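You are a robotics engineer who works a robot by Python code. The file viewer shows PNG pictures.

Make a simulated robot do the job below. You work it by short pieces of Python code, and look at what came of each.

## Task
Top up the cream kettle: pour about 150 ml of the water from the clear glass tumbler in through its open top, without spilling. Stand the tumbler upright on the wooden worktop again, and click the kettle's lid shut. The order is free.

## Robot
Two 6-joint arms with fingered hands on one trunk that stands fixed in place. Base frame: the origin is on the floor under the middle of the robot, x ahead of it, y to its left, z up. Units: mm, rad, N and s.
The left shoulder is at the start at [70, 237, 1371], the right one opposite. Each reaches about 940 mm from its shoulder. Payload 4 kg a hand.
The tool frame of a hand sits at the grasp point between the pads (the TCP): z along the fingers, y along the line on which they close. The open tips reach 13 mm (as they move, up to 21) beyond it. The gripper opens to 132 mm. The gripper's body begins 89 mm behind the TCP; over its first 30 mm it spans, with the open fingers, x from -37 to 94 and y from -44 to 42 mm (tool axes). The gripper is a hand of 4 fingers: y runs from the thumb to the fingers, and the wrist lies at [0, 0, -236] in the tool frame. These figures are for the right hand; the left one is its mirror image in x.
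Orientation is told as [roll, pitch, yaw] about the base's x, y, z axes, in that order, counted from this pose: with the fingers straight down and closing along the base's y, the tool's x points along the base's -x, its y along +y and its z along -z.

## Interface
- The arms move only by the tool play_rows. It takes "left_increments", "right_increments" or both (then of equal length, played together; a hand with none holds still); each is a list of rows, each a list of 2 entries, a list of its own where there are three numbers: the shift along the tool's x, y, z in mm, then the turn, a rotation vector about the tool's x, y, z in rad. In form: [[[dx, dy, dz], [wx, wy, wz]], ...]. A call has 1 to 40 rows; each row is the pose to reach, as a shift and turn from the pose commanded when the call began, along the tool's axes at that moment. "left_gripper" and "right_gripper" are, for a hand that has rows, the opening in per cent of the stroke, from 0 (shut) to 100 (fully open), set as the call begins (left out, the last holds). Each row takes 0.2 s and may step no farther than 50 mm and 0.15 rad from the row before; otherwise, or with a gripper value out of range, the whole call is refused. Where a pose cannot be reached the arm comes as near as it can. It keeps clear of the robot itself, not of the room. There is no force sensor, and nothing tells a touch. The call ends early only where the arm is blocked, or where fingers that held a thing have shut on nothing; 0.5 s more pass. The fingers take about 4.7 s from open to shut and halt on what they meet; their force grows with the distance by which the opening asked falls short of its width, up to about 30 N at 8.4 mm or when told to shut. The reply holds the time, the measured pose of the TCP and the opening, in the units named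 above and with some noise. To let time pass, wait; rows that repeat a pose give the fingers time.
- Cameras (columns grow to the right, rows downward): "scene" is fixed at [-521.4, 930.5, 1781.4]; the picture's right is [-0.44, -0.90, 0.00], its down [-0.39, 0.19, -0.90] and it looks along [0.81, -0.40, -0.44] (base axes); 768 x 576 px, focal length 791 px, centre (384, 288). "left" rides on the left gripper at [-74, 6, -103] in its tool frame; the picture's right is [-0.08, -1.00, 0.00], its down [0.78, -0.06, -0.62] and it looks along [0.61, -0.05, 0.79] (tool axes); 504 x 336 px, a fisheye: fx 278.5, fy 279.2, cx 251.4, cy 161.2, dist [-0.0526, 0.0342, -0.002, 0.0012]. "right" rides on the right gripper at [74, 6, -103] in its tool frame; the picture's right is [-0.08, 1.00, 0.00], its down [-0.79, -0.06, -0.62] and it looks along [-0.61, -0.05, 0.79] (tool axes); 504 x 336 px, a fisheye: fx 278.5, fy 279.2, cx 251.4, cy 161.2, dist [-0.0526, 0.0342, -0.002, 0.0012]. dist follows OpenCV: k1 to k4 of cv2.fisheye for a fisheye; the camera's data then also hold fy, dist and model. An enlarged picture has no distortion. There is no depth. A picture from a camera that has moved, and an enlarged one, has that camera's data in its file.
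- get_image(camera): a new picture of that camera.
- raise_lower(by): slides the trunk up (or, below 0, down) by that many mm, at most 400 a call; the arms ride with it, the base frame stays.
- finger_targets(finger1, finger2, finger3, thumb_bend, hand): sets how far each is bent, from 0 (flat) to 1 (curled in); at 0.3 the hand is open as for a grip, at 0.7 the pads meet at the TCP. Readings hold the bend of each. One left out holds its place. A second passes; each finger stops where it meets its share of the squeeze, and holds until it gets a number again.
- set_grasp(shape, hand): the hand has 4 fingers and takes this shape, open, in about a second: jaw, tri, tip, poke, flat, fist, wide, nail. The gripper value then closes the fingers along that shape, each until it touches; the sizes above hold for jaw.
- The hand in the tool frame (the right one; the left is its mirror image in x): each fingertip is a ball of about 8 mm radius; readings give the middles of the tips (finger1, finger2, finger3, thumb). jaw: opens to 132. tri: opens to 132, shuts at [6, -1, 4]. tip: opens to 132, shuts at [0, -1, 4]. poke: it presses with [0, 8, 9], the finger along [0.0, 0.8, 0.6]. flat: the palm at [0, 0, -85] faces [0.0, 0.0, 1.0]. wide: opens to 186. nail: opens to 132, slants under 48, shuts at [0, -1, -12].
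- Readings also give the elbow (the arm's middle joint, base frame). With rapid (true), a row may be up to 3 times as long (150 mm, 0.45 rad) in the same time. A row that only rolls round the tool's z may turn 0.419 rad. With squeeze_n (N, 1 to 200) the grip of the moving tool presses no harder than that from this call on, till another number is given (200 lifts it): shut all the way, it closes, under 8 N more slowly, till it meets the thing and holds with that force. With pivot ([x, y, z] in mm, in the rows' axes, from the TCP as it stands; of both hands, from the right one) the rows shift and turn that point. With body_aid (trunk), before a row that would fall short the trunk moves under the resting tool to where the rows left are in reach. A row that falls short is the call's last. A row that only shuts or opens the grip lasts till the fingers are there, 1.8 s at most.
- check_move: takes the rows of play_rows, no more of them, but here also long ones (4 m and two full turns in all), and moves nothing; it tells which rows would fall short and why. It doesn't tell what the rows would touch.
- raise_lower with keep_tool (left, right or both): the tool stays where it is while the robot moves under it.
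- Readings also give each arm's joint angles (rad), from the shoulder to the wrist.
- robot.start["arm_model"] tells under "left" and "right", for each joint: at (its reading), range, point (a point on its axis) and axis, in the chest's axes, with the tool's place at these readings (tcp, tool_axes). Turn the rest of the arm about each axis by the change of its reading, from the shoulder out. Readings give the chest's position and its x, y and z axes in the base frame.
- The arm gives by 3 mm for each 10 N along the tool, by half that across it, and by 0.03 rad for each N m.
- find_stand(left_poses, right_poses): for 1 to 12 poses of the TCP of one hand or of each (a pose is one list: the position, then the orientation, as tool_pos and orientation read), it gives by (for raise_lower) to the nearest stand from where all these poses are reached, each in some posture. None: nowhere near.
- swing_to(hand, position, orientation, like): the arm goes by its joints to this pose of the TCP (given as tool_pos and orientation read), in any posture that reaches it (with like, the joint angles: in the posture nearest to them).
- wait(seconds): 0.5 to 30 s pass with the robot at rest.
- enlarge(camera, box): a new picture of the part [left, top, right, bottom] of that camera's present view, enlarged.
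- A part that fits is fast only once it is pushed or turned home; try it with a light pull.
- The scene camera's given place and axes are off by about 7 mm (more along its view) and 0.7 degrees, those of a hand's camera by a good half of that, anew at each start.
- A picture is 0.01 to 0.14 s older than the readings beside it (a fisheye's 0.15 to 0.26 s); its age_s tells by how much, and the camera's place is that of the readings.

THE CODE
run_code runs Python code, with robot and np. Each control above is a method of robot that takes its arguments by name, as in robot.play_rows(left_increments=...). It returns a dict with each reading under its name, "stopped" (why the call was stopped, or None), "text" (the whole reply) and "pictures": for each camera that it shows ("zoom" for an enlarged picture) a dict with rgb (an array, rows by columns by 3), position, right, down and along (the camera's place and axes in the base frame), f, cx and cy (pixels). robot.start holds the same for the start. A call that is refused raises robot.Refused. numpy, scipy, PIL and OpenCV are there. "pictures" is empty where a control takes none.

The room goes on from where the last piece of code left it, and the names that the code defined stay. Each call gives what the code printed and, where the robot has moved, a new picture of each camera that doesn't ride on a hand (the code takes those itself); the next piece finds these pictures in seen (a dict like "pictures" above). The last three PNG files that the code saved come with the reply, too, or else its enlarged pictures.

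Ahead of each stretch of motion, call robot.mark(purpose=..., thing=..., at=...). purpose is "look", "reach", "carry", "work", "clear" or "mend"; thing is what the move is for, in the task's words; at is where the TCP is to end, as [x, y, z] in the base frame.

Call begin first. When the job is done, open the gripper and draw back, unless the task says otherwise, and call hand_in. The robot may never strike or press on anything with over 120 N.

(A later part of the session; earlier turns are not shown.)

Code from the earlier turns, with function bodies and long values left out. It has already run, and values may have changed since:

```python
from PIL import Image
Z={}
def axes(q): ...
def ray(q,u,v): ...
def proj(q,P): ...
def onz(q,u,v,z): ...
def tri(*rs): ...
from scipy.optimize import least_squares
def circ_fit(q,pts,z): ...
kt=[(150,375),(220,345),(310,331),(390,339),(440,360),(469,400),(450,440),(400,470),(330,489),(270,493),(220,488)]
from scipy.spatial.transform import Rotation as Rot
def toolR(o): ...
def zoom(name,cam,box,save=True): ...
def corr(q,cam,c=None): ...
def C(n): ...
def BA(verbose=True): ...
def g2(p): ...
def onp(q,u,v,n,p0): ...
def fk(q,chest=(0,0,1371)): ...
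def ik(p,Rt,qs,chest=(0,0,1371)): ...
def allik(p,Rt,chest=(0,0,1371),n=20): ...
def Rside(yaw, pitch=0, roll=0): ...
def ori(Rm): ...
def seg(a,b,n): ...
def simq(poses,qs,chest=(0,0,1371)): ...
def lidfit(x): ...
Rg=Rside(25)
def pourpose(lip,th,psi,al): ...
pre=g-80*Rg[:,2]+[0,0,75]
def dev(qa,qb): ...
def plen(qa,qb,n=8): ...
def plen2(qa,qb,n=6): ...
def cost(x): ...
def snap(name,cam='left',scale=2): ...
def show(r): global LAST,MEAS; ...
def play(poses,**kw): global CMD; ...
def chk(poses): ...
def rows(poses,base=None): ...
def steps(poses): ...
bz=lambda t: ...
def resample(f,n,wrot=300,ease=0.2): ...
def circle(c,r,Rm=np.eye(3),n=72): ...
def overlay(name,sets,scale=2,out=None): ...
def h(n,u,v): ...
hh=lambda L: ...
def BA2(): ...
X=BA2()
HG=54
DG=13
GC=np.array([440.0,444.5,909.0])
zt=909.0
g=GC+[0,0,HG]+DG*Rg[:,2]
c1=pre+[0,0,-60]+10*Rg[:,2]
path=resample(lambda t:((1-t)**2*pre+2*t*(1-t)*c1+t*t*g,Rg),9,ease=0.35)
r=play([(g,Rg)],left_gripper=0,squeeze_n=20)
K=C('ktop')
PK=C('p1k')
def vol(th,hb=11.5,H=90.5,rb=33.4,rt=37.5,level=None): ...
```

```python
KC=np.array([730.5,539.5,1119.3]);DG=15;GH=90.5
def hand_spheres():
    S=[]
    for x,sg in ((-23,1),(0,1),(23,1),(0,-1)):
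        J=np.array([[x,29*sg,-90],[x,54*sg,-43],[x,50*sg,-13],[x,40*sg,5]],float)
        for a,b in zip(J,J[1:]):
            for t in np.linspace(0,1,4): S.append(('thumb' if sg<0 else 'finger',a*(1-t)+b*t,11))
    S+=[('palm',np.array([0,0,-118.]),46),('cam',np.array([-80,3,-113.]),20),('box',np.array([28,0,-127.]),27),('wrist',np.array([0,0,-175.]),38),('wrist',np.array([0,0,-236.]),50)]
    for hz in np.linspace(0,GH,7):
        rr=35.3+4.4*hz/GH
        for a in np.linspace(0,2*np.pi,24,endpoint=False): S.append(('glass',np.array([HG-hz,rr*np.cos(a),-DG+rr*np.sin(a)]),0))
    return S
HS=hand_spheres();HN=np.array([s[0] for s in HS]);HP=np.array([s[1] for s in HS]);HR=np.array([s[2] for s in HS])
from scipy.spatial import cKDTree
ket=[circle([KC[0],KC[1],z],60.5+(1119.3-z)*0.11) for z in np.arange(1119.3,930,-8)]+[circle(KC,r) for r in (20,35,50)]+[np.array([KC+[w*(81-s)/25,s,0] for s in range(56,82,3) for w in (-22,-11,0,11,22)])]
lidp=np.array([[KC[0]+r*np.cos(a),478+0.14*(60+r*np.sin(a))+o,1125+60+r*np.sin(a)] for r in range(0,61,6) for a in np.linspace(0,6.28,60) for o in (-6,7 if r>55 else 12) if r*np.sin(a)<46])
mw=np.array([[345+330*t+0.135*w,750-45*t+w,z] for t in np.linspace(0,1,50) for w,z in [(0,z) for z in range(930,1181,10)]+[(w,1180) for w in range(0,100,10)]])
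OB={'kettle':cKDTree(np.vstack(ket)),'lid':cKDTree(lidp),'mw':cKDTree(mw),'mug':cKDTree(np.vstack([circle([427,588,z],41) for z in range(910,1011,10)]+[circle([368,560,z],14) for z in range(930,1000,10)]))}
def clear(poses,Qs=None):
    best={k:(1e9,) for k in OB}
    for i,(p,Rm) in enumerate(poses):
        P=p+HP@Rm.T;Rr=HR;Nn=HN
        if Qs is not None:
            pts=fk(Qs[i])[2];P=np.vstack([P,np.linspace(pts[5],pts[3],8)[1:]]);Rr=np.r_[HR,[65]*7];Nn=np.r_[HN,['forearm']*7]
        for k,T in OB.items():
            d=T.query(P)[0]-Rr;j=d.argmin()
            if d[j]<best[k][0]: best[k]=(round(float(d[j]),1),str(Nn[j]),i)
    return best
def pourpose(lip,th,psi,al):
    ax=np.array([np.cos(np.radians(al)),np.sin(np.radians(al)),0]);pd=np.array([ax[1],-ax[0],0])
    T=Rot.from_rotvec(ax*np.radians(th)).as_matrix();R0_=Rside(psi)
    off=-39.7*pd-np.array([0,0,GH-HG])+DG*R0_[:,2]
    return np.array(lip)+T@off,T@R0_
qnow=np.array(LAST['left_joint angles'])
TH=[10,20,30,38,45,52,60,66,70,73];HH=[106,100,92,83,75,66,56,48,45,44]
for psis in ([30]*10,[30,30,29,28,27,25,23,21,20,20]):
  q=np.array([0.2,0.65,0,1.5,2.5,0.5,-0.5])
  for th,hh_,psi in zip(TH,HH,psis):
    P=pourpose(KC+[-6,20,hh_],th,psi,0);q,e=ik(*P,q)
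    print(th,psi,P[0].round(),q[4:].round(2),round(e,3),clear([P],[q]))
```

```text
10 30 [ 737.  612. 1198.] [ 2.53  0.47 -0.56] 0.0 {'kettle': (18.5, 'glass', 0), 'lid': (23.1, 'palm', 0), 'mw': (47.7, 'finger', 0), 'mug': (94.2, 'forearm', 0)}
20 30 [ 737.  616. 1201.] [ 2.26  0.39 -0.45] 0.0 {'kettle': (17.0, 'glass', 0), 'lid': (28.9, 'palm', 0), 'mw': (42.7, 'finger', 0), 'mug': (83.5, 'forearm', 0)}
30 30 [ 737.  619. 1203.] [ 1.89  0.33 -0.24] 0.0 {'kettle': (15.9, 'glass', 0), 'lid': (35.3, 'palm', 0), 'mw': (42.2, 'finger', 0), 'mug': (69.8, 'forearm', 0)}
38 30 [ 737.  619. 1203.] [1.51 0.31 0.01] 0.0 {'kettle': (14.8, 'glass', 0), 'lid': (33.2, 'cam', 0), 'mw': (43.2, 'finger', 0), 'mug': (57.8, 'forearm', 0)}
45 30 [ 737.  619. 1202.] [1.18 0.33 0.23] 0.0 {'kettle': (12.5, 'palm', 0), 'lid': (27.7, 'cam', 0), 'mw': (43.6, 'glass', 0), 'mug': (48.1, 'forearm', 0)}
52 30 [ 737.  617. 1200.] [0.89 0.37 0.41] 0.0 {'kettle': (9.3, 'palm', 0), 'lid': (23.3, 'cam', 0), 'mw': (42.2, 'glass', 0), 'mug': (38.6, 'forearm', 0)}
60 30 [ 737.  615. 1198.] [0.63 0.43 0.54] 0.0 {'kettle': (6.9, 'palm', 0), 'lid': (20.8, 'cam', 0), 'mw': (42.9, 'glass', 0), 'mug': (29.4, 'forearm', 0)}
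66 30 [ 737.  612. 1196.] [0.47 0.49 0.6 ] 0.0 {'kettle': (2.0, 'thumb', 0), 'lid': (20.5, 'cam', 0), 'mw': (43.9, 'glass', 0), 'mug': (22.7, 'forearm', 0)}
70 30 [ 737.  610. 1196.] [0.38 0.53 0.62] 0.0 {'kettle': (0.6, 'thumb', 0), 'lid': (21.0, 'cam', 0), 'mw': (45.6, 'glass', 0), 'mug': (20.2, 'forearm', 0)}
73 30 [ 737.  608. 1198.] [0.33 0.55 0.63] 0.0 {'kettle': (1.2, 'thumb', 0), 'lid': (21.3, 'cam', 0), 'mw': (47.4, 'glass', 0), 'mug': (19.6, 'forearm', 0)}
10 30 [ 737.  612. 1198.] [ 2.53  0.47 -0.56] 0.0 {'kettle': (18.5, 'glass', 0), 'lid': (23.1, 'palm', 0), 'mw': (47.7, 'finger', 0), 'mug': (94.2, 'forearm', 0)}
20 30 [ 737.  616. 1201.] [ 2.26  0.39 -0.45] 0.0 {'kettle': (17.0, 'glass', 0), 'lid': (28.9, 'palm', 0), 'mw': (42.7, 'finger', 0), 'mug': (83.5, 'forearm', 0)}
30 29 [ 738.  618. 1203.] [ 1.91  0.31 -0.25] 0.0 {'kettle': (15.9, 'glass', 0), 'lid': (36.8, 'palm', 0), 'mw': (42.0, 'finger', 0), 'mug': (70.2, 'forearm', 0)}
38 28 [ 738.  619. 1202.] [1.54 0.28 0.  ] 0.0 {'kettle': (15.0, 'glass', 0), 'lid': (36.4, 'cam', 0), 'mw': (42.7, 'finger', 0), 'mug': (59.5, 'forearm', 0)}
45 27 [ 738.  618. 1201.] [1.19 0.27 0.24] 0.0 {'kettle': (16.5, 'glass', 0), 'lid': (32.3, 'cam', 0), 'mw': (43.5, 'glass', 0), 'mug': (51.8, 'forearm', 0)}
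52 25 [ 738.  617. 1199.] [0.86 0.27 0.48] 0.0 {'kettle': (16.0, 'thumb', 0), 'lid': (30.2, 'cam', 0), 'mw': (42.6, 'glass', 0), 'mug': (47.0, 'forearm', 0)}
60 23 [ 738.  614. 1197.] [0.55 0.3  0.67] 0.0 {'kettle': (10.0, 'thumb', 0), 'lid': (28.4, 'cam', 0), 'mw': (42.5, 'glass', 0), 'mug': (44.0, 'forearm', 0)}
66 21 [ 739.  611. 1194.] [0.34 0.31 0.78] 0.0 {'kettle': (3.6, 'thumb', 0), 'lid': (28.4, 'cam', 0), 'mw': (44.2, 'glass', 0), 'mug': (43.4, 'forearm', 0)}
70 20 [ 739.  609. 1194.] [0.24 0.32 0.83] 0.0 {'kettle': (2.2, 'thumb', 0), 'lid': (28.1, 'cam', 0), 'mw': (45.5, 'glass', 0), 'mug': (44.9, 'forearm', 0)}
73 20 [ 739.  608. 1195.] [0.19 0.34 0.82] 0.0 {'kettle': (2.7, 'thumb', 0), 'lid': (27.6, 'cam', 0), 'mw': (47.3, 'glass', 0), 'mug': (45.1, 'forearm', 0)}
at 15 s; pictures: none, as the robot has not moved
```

```python
TH=[0,10,20,30,38,45,52,60,66,70,76];HH=[110,107,101,93,85,77,69,62,58.5,57,56];PS=[30,30,30,30,29,28,26.5,24.5,23,22,21]
from scipy.interpolate import PchipInterpolator as PI
LIP=np.array([-5,16,0.])
def PP(th): return pourpose(KC+LIP+[0,0,float(PI(TH,HH)(th))],th,float(PI(TH,PS)(th)),0)
ss=lambda t:(lambda u:u*u*(3-2*u))(np.clip(t,0,1))
def carryf(gp,th1):
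    P1=PP(th1);b=[np.array(gp),gp+np.array([-5,-3,130]),P1[0]+[-235,-125,25],P1[0]]
    def f(t):
        p=(1-t)**3*b[0]+3*t*(1-t)**2*b[1]+3*t*t*(1-t)*b[2]+t**3*b[3]
        return p,Rot.from_euler('x',th1*ss((t-0.72)/0.28),degrees=True).as_matrix()@Rside(25+5*ss((t-0.05)/0.4))
    return f
path=resample(carryf(g,15),26,ease=0.25)
Qs,es=simq(path,qnow);print(es.max(),clear(path,Qs));print(Qs[:,[1,4,5]].T.round(2));print(steps(path))
c_=clear(path,Qs)
if chk(path+[PP(t) for t in range(20,76,5)]) and min(v[0] for v in c_.values())>10 and es.max()<1e-3:
    robot.mark(purpose='carry',thing='clear glass tumbler',at=[float(x) for x in path[-1][0].round()])
    r=play(path);print(r['left_fingertips'])
    snap('p4');zoom('p4g','left',[110,45,370,305]);zoom('p4s','scene',[170,190,410,370])
```

```text
5.310597701600003e-10 {'kettle': (18.8, 'glass', 25), 'lid': (5.6, 'thumb', 20), 'mw': (48.8, 'finger', 25), 'mug': (44.6, 'finger', 5)}
[[0.43 0.45 0.47 0.51 0.55 0.6  0.65 0.71 0.78 0.86 0.93 0.98 1.01 1.01
  0.98 0.94 0.89 0.85 0.81 0.77 0.73 0.7  0.67 0.65 0.64 0.64]
 [1.57 1.61 1.67 1.75 1.85 1.94 2.04 2.12 2.21 2.29 2.37 2.43 2.5  2.55
  2.6  2.62 2.62 2.6  2.58 2.55 2.51 2.48 2.45 2.43 2.41 2.41]
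 [0.63 0.64 0.66 0.69 0.74 0.8  0.86 0.93 0.99 1.04 1.07 1.08 1.06 1.03
  0.99 0.93 0.87 0.81 0.74 0.68 0.61 0.55 0.5  0.46 0.44 0.43]]
(array([ 3.,  8., 13., 17., 20., 22., 23., 23., 23., 23., 23., 23., 23.,
       23., 23., 23., 21., 20., 19., 20., 20., 19., 17., 13.,  8.,  3.]), array([0.   , 0.   , 0.   , 0.005, 0.011, 0.017, 0.019, 0.018, 0.013,
       0.004, 0.   , 0.   , 0.   , 0.   , 0.   , 0.015, 0.034, 0.041,
       0.043, 0.041, 0.036, 0.027, 0.016, 0.007, 0.002, 0.   ]))
every row is in reach
left fingertips at the last pose, as now bent (base frame): [[729.0, 590.0, 1254.0], [730.0, 612.0, 1247.0], [731.0, 634.0, 1240.0], [756.0, 593.0, 1176.0]]
at 15 s; pictures: scene
```

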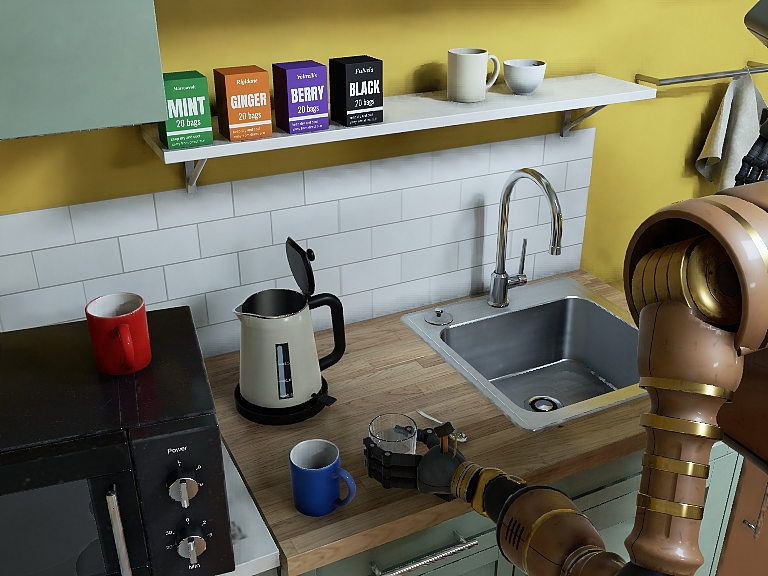

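```python
def carryf(gp,th1):
    P1=PP(th1);b=[np.array(gp),gp+np.array([0,-8,130]),P1[0]+[-205,-55,25],P1[0]]
    def f(t):
        p=(1-t)**3*b[0]+3*t*(1-t)**2*b[1]+3*t*t*(1-t)*b[2]+t**3*b[3]
        return p,Rot.from_euler('x',th1*ss((t-0.72)/0.28),degrees=True).as_matrix()@Rside(25+5*ss((t-0.05)/0.4))
    return f
path=resample(carryf(g,15),26,ease=0.25)
Qs,es=simq(path,qnow);c_=clear(path,Qs);print(es.max(),c_);print(Qs[:,[1,4,5]].max(0))
if chk(path+[PP(t) for t in range(20,76,5)]) and min(v[0] for v in c_.values())>14 and es.max()<1e-3 and Qs[:,1].max()<1.2:
    robot.mark(purpose='carry',thing='clear glass tumbler',at=[float(x) for x in path[-1][0].round()])
    r=play(path);print(r['left_fingertips'])
    snap('p4');zoom('p4g','left',[110,45,370,305]);zoom('p4s','scene',[170,190,410,370])
```

```text
2.47853853863443e-10 {'kettle': (18.8, 'glass', 25), 'lid': (16.5, 'thumb', 20), 'mw': (48.0, 'finger', 23), 'mug': (39.0, 'finger', 5)}
[1.106 2.641 1.071]
every row is in reach
left fingertips at the last pose, as now bent (base frame): [[729.0, 590.0, 1254.0], [730.0, 612.0, 1247.0], [731.0, 634.0, 1240.0], [756.0, 593.0, 1176.0]]
stopped None t 20.8 pos [738.7, 610.6, 1199.2] err [ 0.2  0.1 -1.4] [-0.12 -0.19 -0.  ] open 60.3 q [0.349, 0.641, 0.0, 1.443, 2.405, 0.436, -0.524] chest [1.7, 1.9, 1370.4]
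[[-22.9, 41.2, 4.9], [1.1, 37.9, 6.1], [23.3, 37.3, 5.2], [-0.2, -38.2, 3.1]]
at 21 s; pictures: scene, p4.png, p4g.png, p4s.png
```

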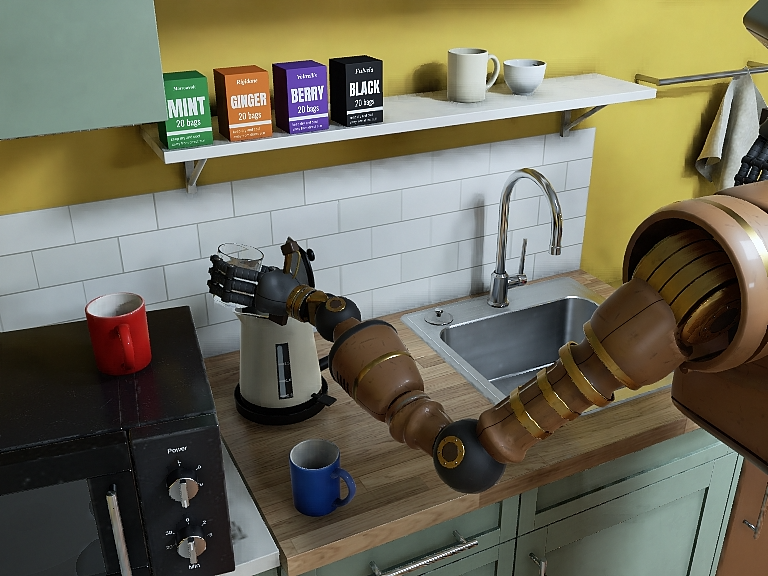

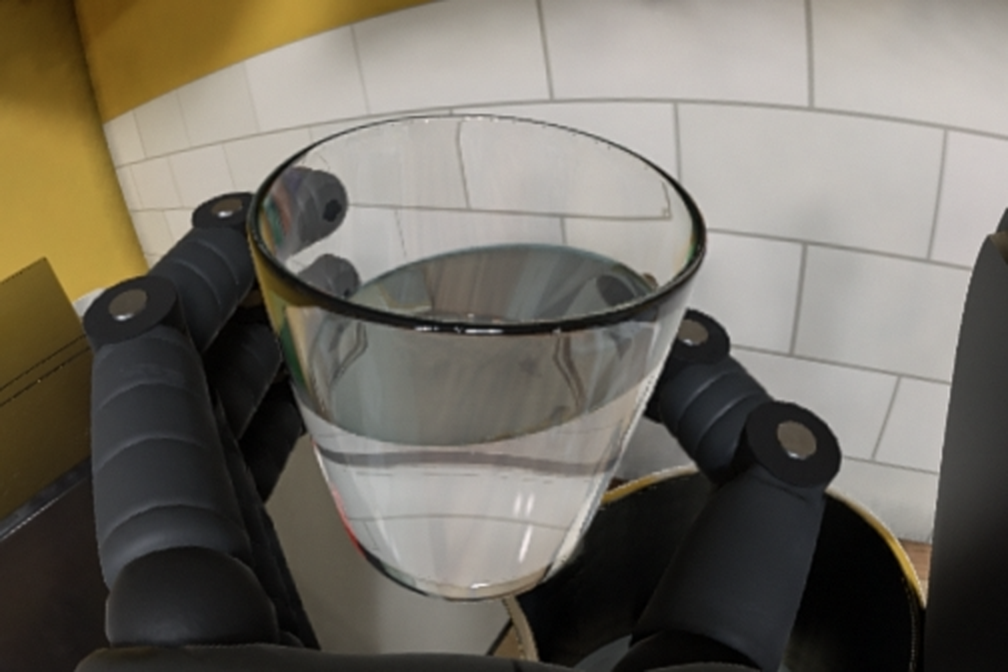

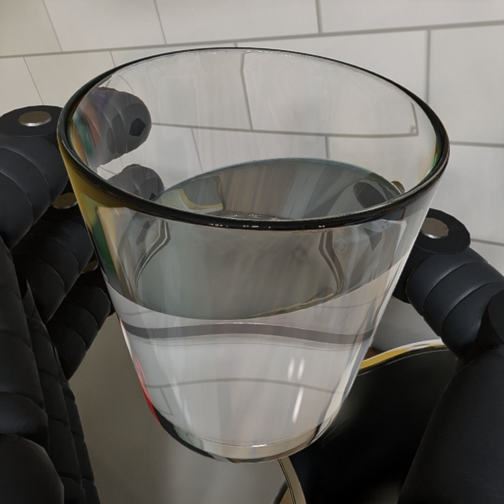

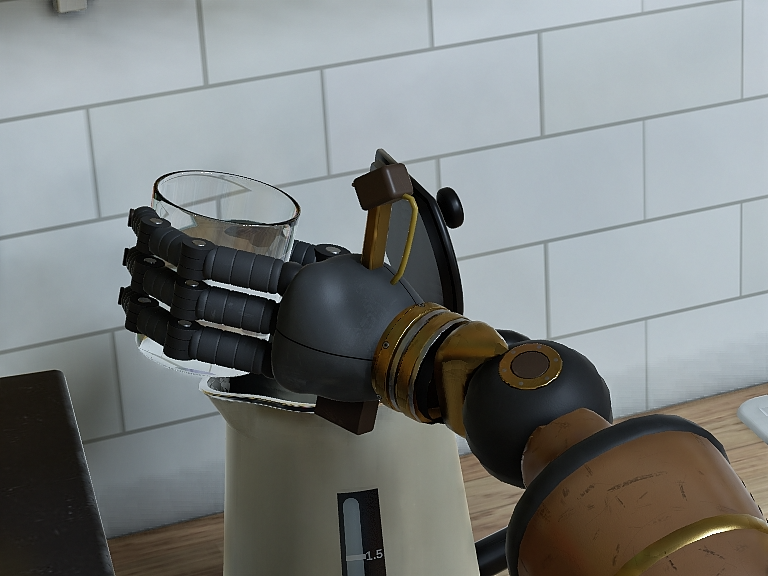

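```python
def glass_circ(P,hz,rr,n=36):
    a=np.linspace(0,2*np.pi,n,endpoint=False);return P[0]+np.c_[np.full(n,HG-hz),rr*np.cos(a),-DG+rr*np.sin(a)]@P[1].T
lipw=KC+LIP
overlay('p4',[circle(KC,60.5,n=120),glass_circ(MEAS,GH,39.7,72),glass_circ(MEAS,0,35.3),np.linspace(lipw,lipw+[0,0,100],20)])
overlay('p4s',[circle(KC,60.5),glass_circ(MEAS,GH,39.7),glass_circ(MEAS,0,35.3)],scale=1)
zoom('p4k','left',[300,100,504,336],save=False);overlay('p4k',[circle(KC,60.5,n=120),lidp[np.hypot(lidp[:,0]-KC[0],lidp[:,2]-1185)>58]])
```

```text
at 21 s; pictures: p4_o.png, p4s_o.png, p4k_o.png
```

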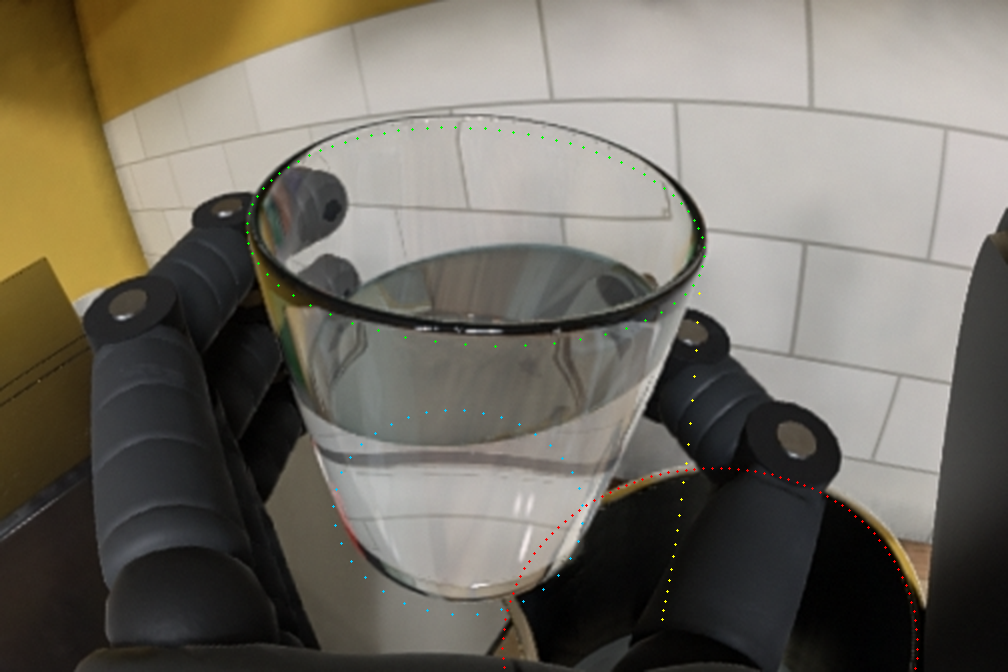

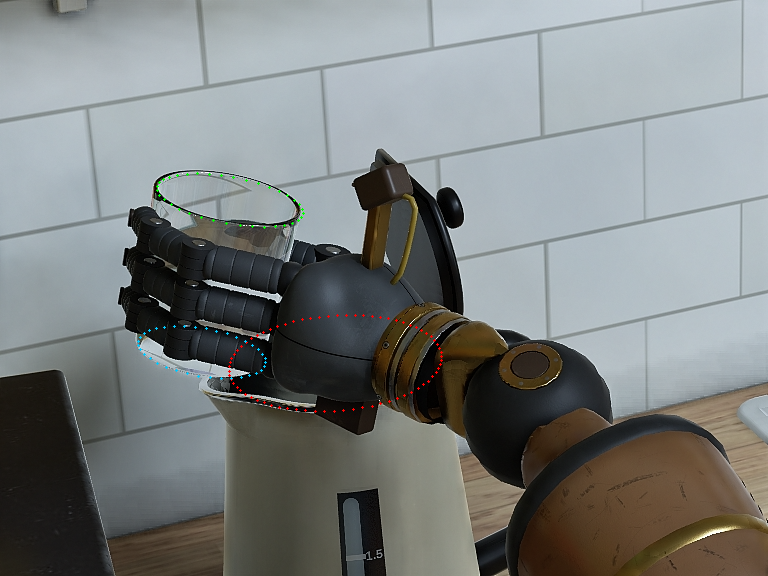

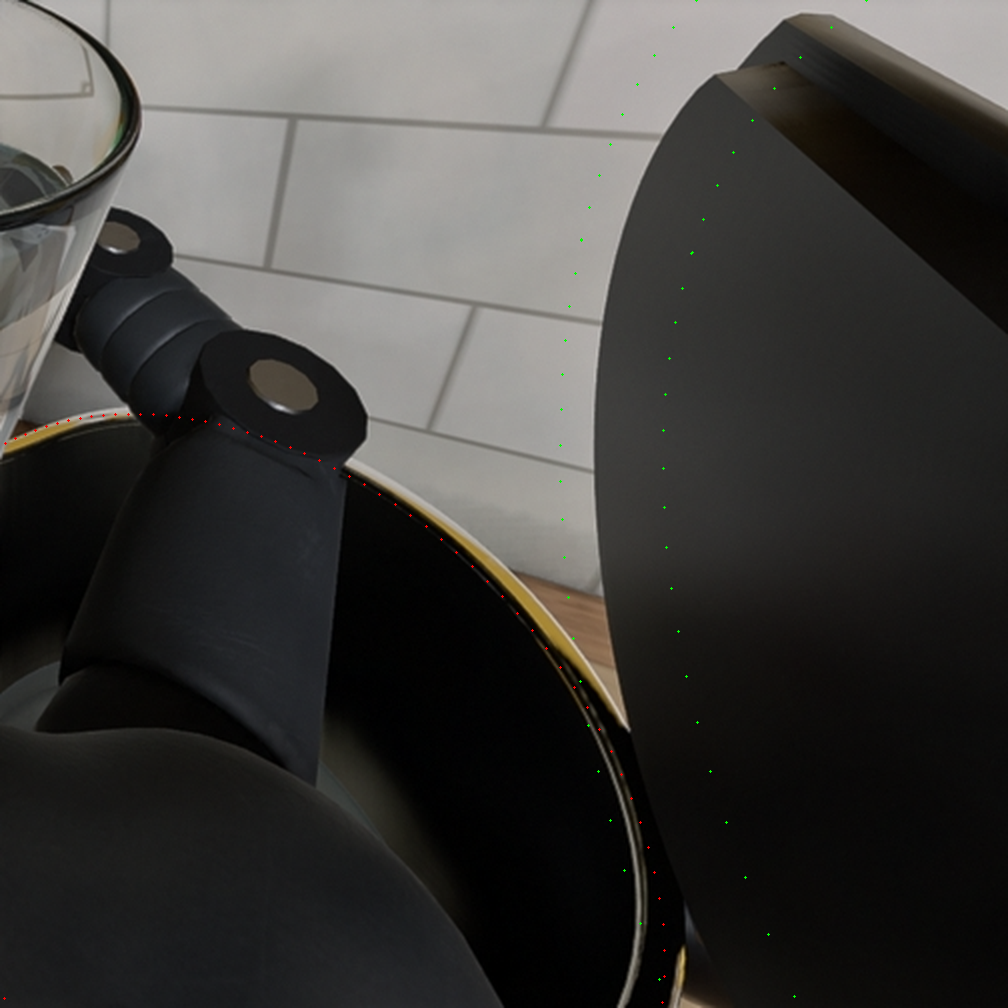

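```python
ths=[16,18,21,24.5,28,31,33.5,35.5]+list(np.arange(37.2,66.5,1.5))+[66.9,67.8,68.3,68.5]
path=[PP(t) for t in ths];print(len(path))
Qs,es=simq(path,np.array(LAST['left_joint angles']));c_=clear(path,Qs);print(es.max(),c_,np.abs(np.diff(Qs,axis=0)).max(0))
if chk(path) and min(v[0] for v in c_.values())>9:
    robot.mark(purpose='work',thing='pour about 150 ml of water from the tumbler into the cream kettle',at=[float(x) for x in path[-1][0].round()])
    r=play(path);print(r['left_fingertips'])
    snap('p5');zoom('p5g','left',[110,45,400,335],save=False);overlay('p5g',[]);zoom('p5s','scene',[170,190,410,370])
```

```text
32
3.093009346432726e-09 {'kettle': (14.3, 'thumb', 25), 'lid': (22.6, 'palm', 0), 'mw': (46.2, 'finger', 4), 'mug': (45.0, 'forearm', 22)} [0.001 0.004 0.    0.02  0.132 0.023 0.077]
every row is in reach
left fingertips at the last pose, as now bent (base frame): [[729.0, 599.0, 1251.0], [730.0, 620.0, 1241.0], [730.0, 641.0, 1232.0], [757.0, 594.0, 1174.0]]
stopped None t 27.3 pos [739.9, 605.7, 1205.1] err [ 0.5 -0.4 -0.5] [ 0.01 -0.17 -0.  ] open 59.8 q [0.353, 0.712, 0.0, 1.194, 0.38, 0.318, 0.705] chest [1.5, 1.9, 1370.4]
[[-22.9, 41.2, 4.9], [0.1, 39.2, 4.6], [23.3, 37.3, 5.2], [0.3, -39.8, 3.1]]
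at 28 s; pictures: scene, p5.png, p5g_o.png, p5s.png
```

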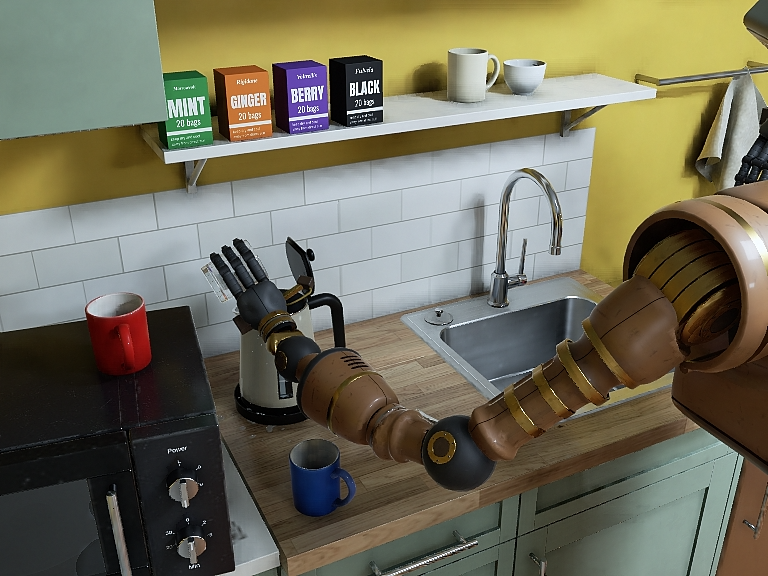

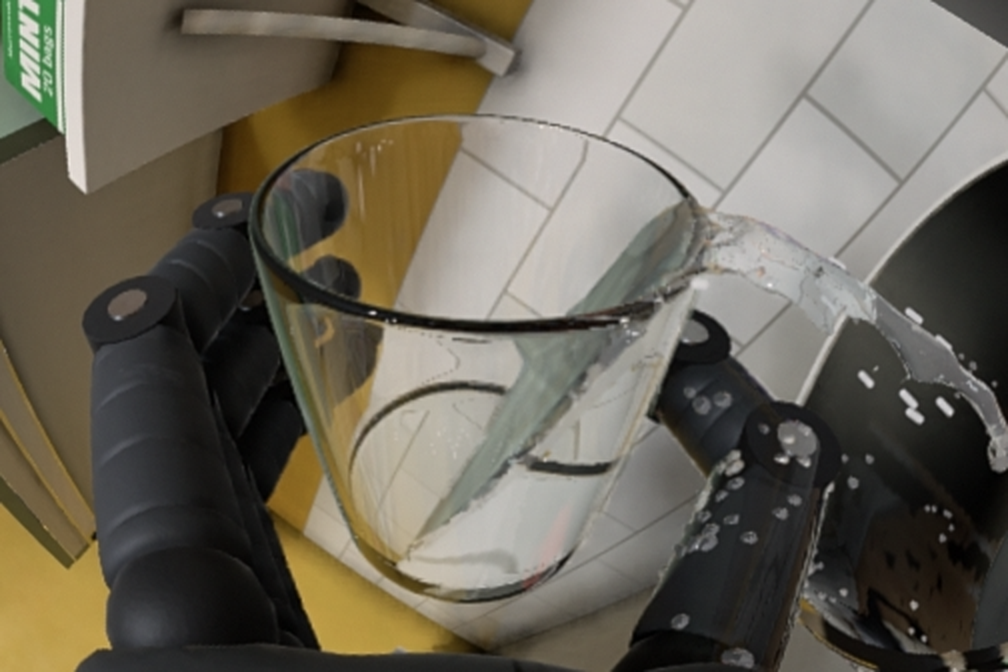

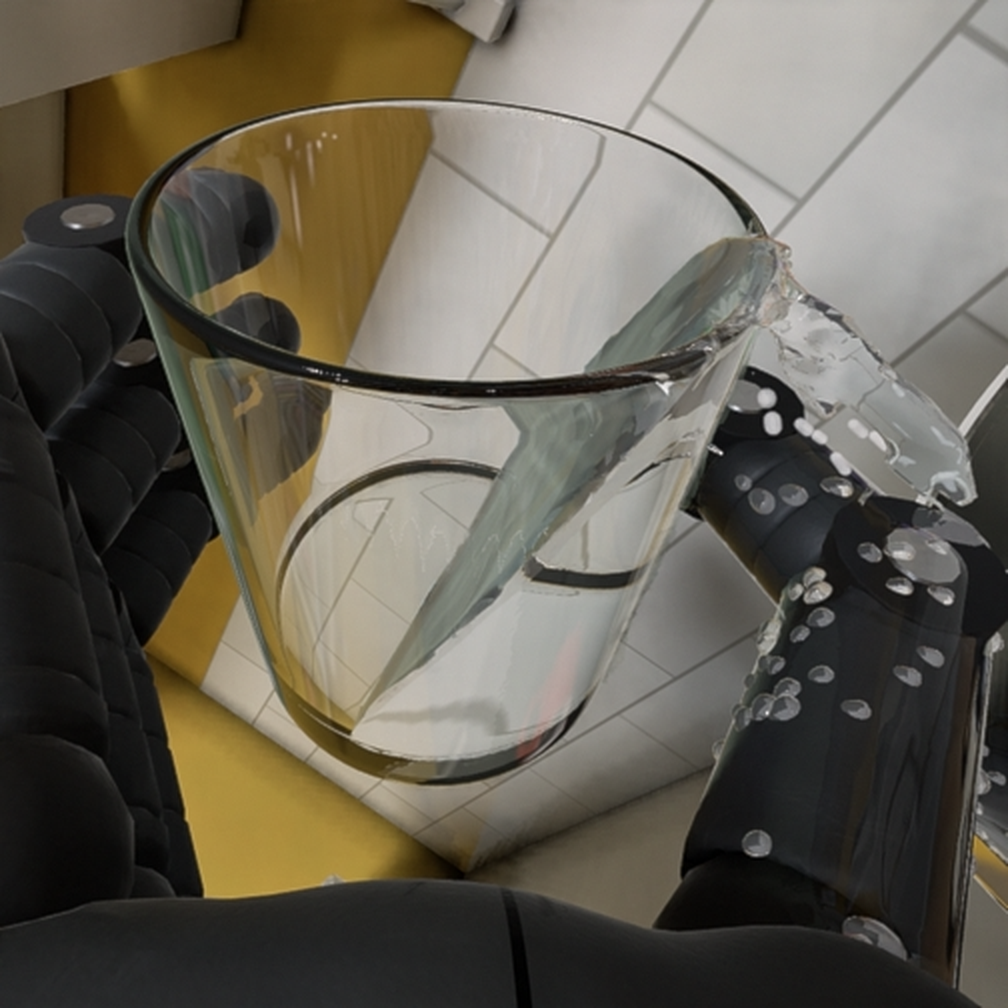

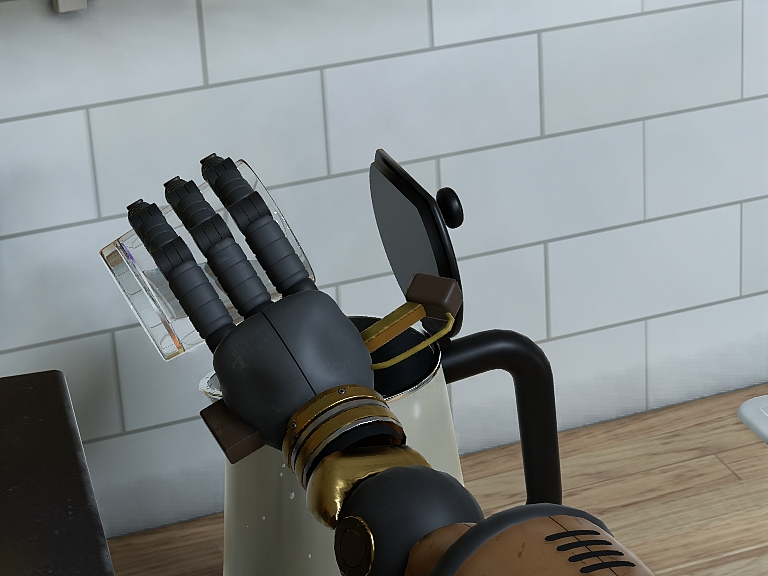

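```python
zoom('p6g','left',[110,45,400,335],save=False);zoom('p6s','scene',[205,360,333,456]);snap('p6');overlay('p6g',[])
```

```text
at 30 s; pictures: p6s.png, p6.png, p6g_o.png
```

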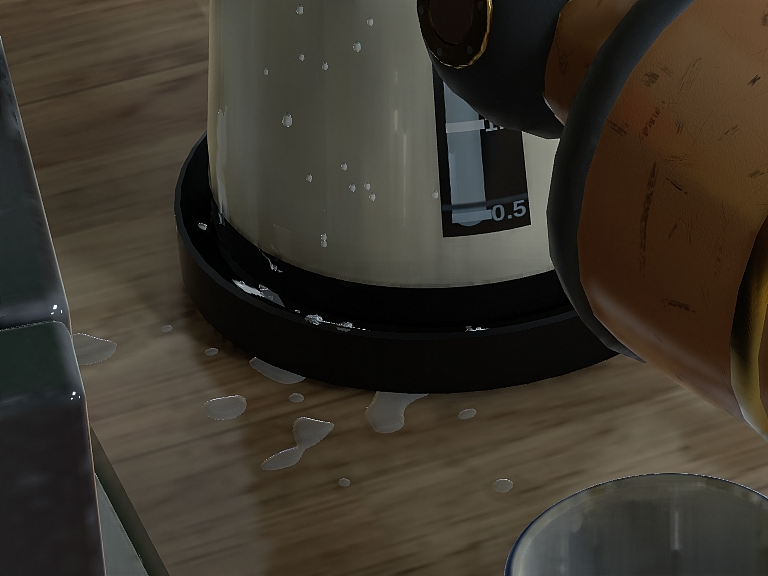

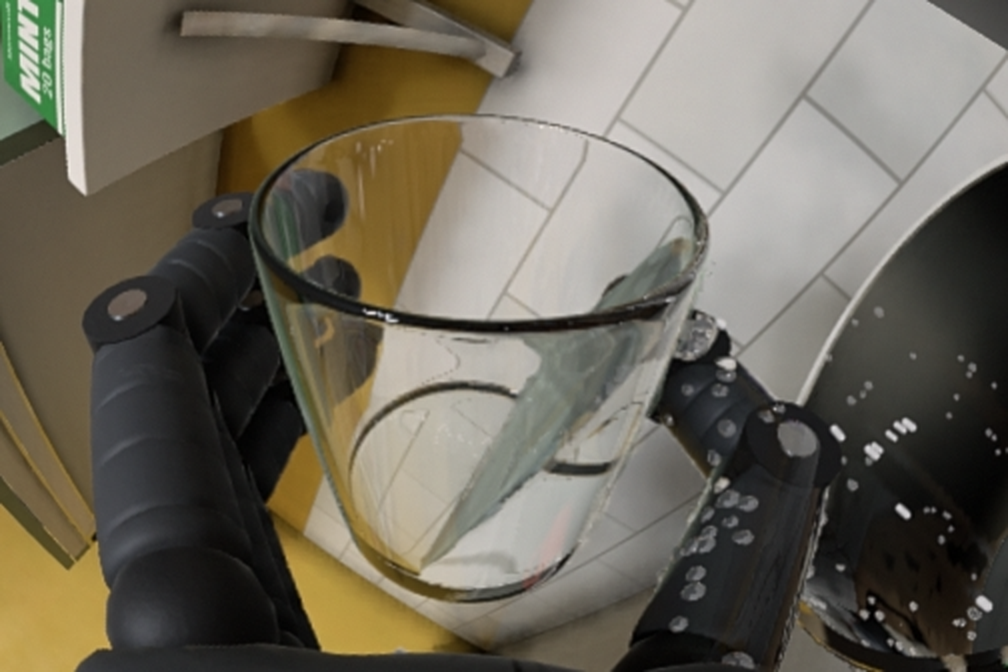

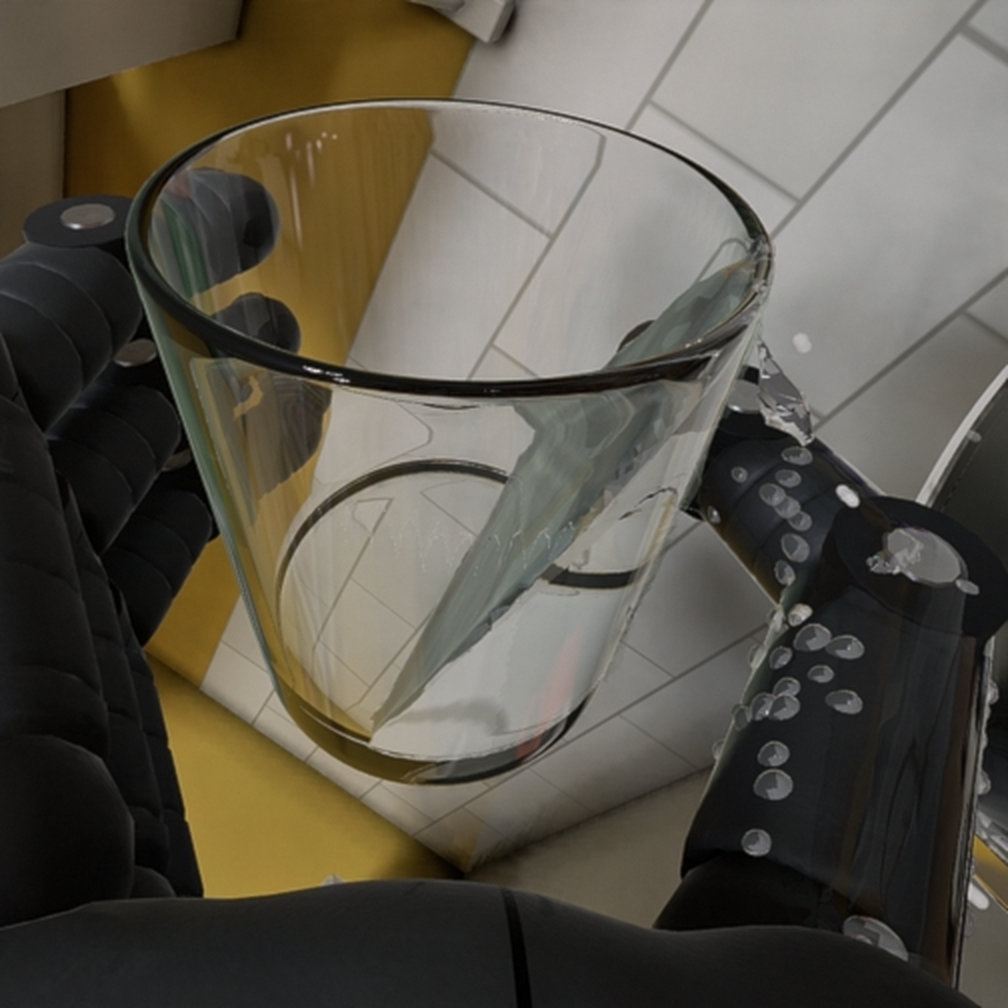

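```python
path=[PP(t) for t in (66,62,57,51,45,39,33,27,22,18,16,15)]
robot.mark(purpose='work',thing='end the pour: tip the tumbler back over the kettle',at=[float(x) for x in path[-1][0].round()])
r=play(path);print(r['left_fingertips'])
zoom('p7g','left',[110,45,370,305],save=False);overlay('p7g',[]);zoom('p7s','scene',[205,360,333,456]);snap('p7')
```

```text
stopped None t 33.0 pos [738.7, 609.8, 1198.4] err [ 0.2 -0.7 -2.2] [ 0.23  0.08 -0.14] open 59.8 q [0.351, 0.642, 0.0, 1.44, 2.409, 0.435, -0.532] chest [1.4, 1.8, 1370.4]
[[-22.9, 41.2, 4.9], [0.1, 39.2, 4.6], [23.3, 37.3, 5.2], [0.1, -37.7, 2.7]]
at 34 s; pictures: scene, p7g_o.png, p7s.png, p7.png
```

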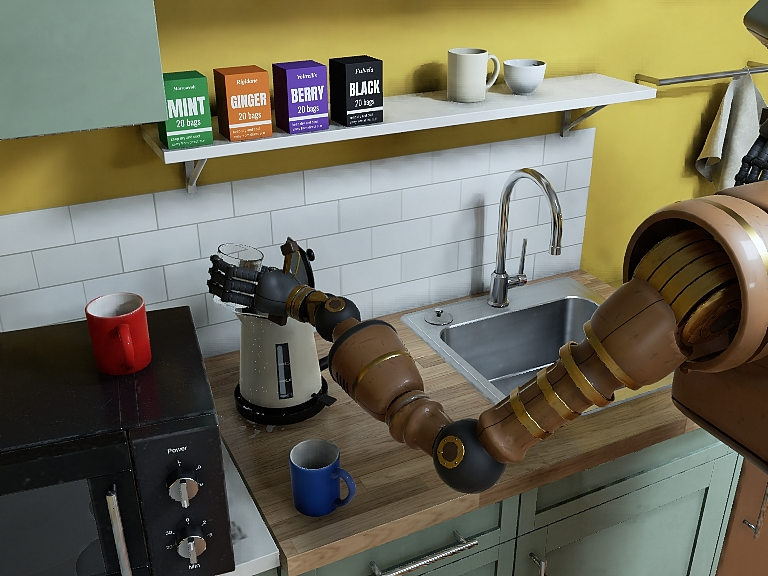

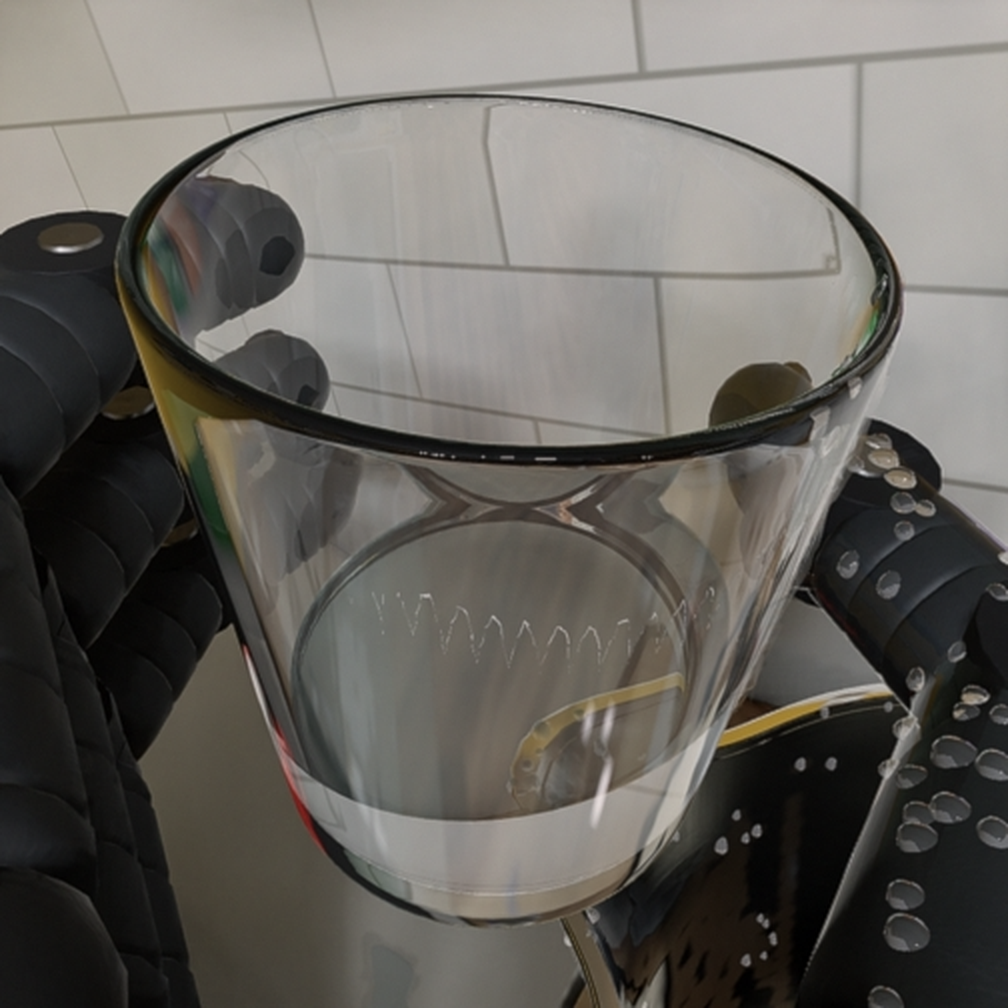

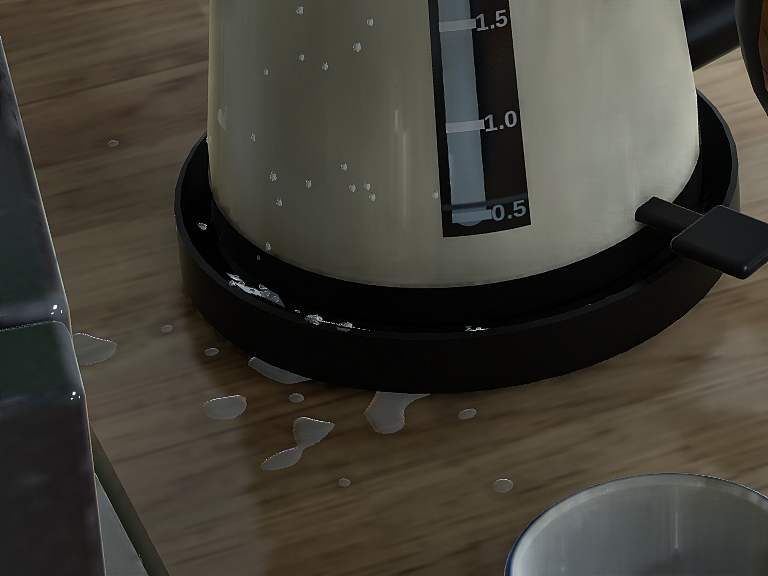

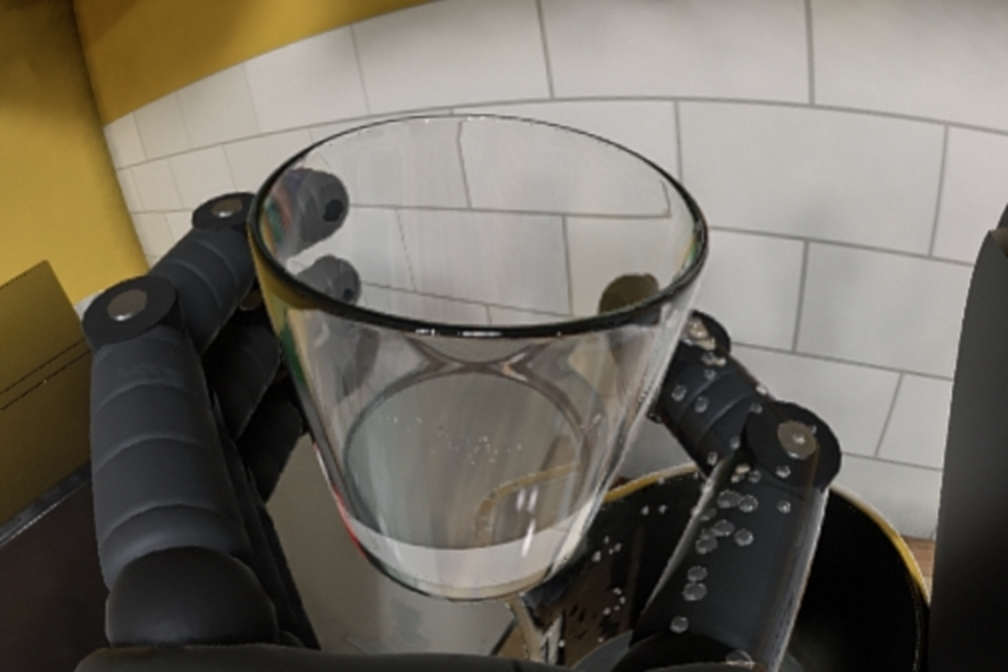

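```python
from scipy.optimize import brentq
def wallh(n,u,v):
    o,d=ray(C(n),u/2,v/2);o=(o-MEAS[0])@MEAS[1];d=d@MEAS[1]
    f=lambda s:(lambda p:np.hypot(p[1],p[2]+DG-0.7+1.4*(HG-1.5-p[0])/90)-(35.3+4.4*(HG-1.5-p[0])/GH))(o+s*d)
    ss_=np.linspace(40,200,321);k=np.argmax([f(s)<0 for s in ss_]);s=brentq(f,ss_[k-1],ss_[k]);p=o+s*d
    up=MEAS[1][2];hh_=HG-1.5-p[0];cen=np.array([p[0],0,-DG]);return round(hh_,1),round(hh_+((p-cen)@up)/(-up[0]),1)
print('rim',wallh('p7g',520,455),'bot',wallh('p7g',490,925),'inner bot',wallh('p7g',490,893))
print('now',[wallh('p7g',*p) for p in ((400,812),(490,820),(580,803))],'before',[wallh('p4g',*p) for p in ((360,635),(470,638),(600,615))])
def avg(box,n=5):
    qs=[robot.enlarge(camera='scene',box=box)['pictures']['zoom'] for _ in range(n)];return np.mean([q['rgb'].astype(float) for q in qs],0)
a=avg([215,325,359,433],3);b=Z['kbot']['rgb'].astype(float)
cr=lambda im:np.clip(255*(im[270:410,325:435]/255)**0.6,0,255).astype(np.uint8)
Image.fromarray(np.hstack([cr(b),cr(a)])).resize((1320,840),Image.BICUBIC).save('gauge.png')
S7=C('p7s');print([onz(S7,u,v,zt).round() for u,v in ((95,348),(225,407),(312,430),(390,410),(503,485))],np.linalg.norm(onz(S7,204,407,zt)-onz(S7,246,407,zt)))
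```

```text
rim (np.float64(92.5), np.float64(86.7)) bot (np.float64(8.2), np.float64(2.8)) inner bot (np.float64(18.6), np.float64(13.2))
now [(np.float64(37.3), np.float64(34.4)), (np.float64(38.3), np.float64(32.9)), (np.float64(39.7), np.float64(32.2))] before [(np.float64(68.1), np.float64(66.0)), (np.float64(71.2), np.float64(66.4)), (np.float64(74.4), np.float64(67.2))]
[array([721., 663., 909.]), array([673., 636., 909.]), array([650., 616., 909.]), array([649., 591., 909.]), array([598., 573., 909.])] 12.91693174816449
at 34 s; pictures: gauge.png
```

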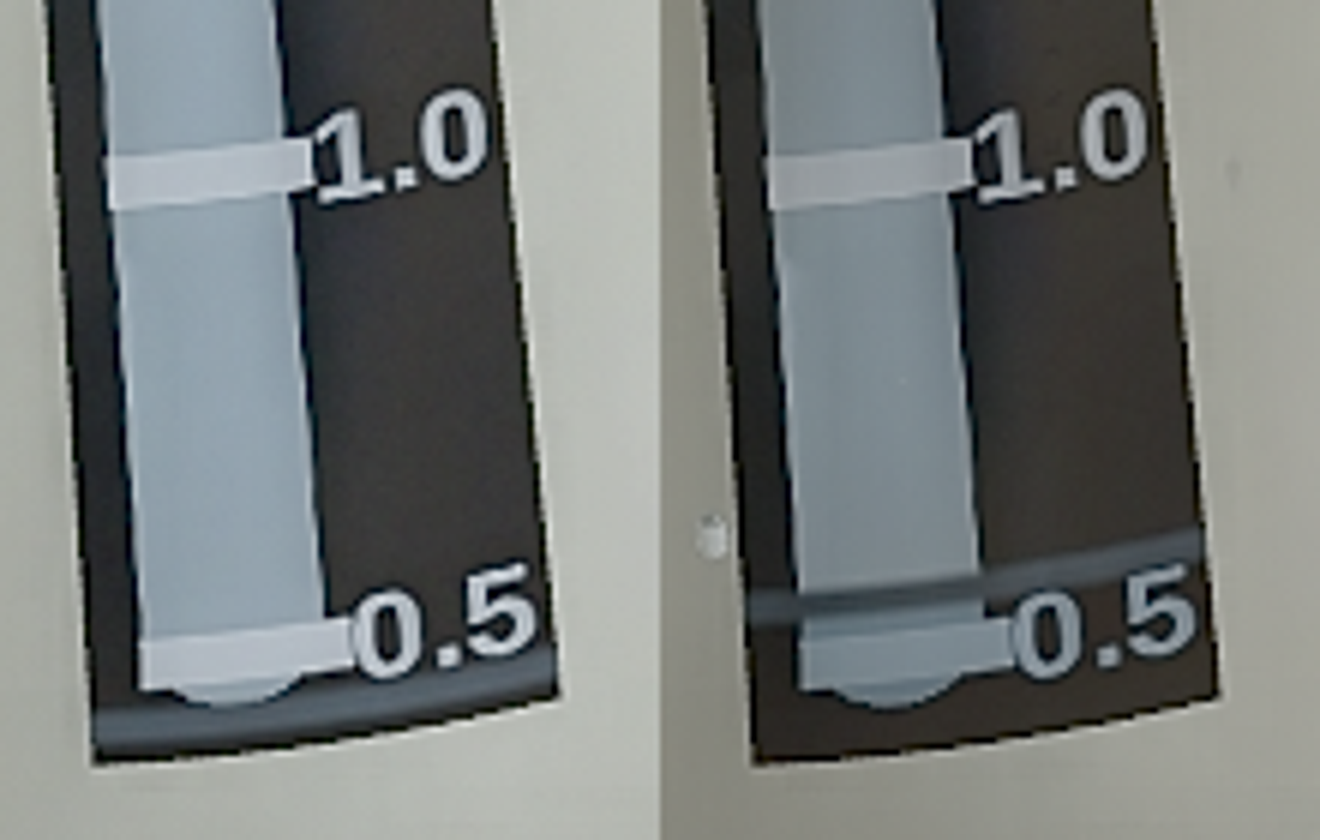

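```python
Image.fromarray(Z['p4g']['rgb']).resize((1008,1008),Image.LANCZOS).save('p4g2.png')
q7=C('p7g')
def toolray(u,v):
    o,d=ray(q7,u/2,v/2);return (o-MEAS[0])@MEAS[1],d@MEAS[1]
rimp=[(115,262),(140,200),(220,140),(330,105),(470,93),(600,104),(720,131),(820,178),(885,235),(904,290)]
botp=[(330,856),(370,890),(420,914),(490,926),(560,917),(615,893),(660,853)]
silp=[(160,415),(215,570),(270,728),(870,408),(800,568),(722,735)]
def gmodel(x):
    Rr=Rot.from_rotvec([0,x[3],x[4]]).as_matrix();return np.array(x[:3]),Rr@np.array([-1.,0,0])
def fres(x):
    b,a=gmodel(x);r=[]
    for pts,hz,rr in ((rimp,90,39.7),(botp,0,35.3)):
        for u,v in pts:
            o,d=toolray(u,v);c=b+hz*a;p=o+d*((c-o)@a)/(d@a);r.append(np.linalg.norm(p-c)-rr)
    return r
s=least_squares(fres,[53,0,-15,0,0]);print(s.x,np.round(s.fun,2));gb_,ga_=gmodel(s.x)
def wallh2(u,v):
    o,d=toolray(u,v)
    def f(t):
        e=o+t*d-gb_;hz=e@ga_;return np.linalg.norm(e-hz*ga_)-(35.3+4.4*hz/90)
    T=np.linspace(40,200,321);k=np.argmax([f(t)<0 for t in T]);t=brentq(f,T[k-1],T[k]);e=o+t*d-gb_;up=MEAS[1][2]
    return round(float(e@ga_),1),round(float(e@up/(ga_@up)),1)
print('inner bot',wallh2(490,893),'now',[wallh2(*p) for p in ((330,789),(400,812),(490,820),(580,803),(650,772))],'before',[wallh2(*p) for p in ((360,635),(470,638),(600,615))])
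# gauge
ga=a.mean(2);gb2=b.mean(2)
for nm,im in (('before',gb2),('after',ga)):
    for c0,c1 in ((341,346),(411,415)):
        pr=im[352:400,c0:c1].mean(1);print(nm,c0,pr.round().astype(int))
for y0,y1,c0,c1 in ((198,222,350,362),(288,312,355,367),(368,390,360,372)):
    pr=gb2[y0:y1,c0:c1].mean(1);print(y0,pr.round().astype(int))
```

```text
[ 50.573  -2.365 -11.755  -0.027  -0.019] [ 0.15 -0.24 -0.1   0.28  0.08 -0.38  0.25 -0.06  0.08 -0.15 -0.02 -0.04
 -0.03  0.01  0.08  0.13 -0.1 ]
inner bot (11.6, 5.8) now [(26.8, 26.2), (30.6, 27.3), (32.8, 26.8), (34.9, 26.9), (36.3, 27.1)] before [(64.8, 61.7), (68.0, 62.3), (71.0, 62.9)]
before 341 [ 12  12  11  11  11  11  12  12  11  11  11  11  12  12  12  12  11  12
  12  12  12  12  13  13  13  13  14  13  13  13  13  14  13  14  15  13
  26  40  46  44  46  35  18   9   0  73 147 129]
before 411 [ 15  14  16  16  18  18  18  18  19  18  16  11  72  73  33  13  14  20
  88 108 116 125 127 116  89  52  20  38  48  49  54  46  30  18   9  62
 175 150 148 148 149 150 150 149 150 149 150 148]
after 341 [  8   9   9   9   9   9   9   9   9   9   9   9   9   9   9   7  16  24
  27  26  27  20  10   7   9   9   9   9   9   9   9  10  10  10  10  10
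  10  11  11  11  11  10  10   9   1  43 102  89]
after 411 [ 12  12  13  13  14  15  26  35  37  34  33  21  37  46  21  11  12  15
  54  66  70  74  76  70  56  34  11  15  16  17  17  17  17  17   9  47
 133 118 116 116 116 116 116 116 115 115 115 114]
198 [125 125 125 125 125 120 134 161 158 157 158 158 158 160 166 141 121 126
 126 126 126 125 125 124]
288 [121 121 121 121 120 116 129 157 154 153 153 154 154 155 161 131 118 122
 122 121 121 120 120 119]
368 [119 120 121 121 121 119 119 150 157 153 153 153 152 152 155 130 114 114
  87  48  42  46]
at 34 s; pictures: p4g2.png
```

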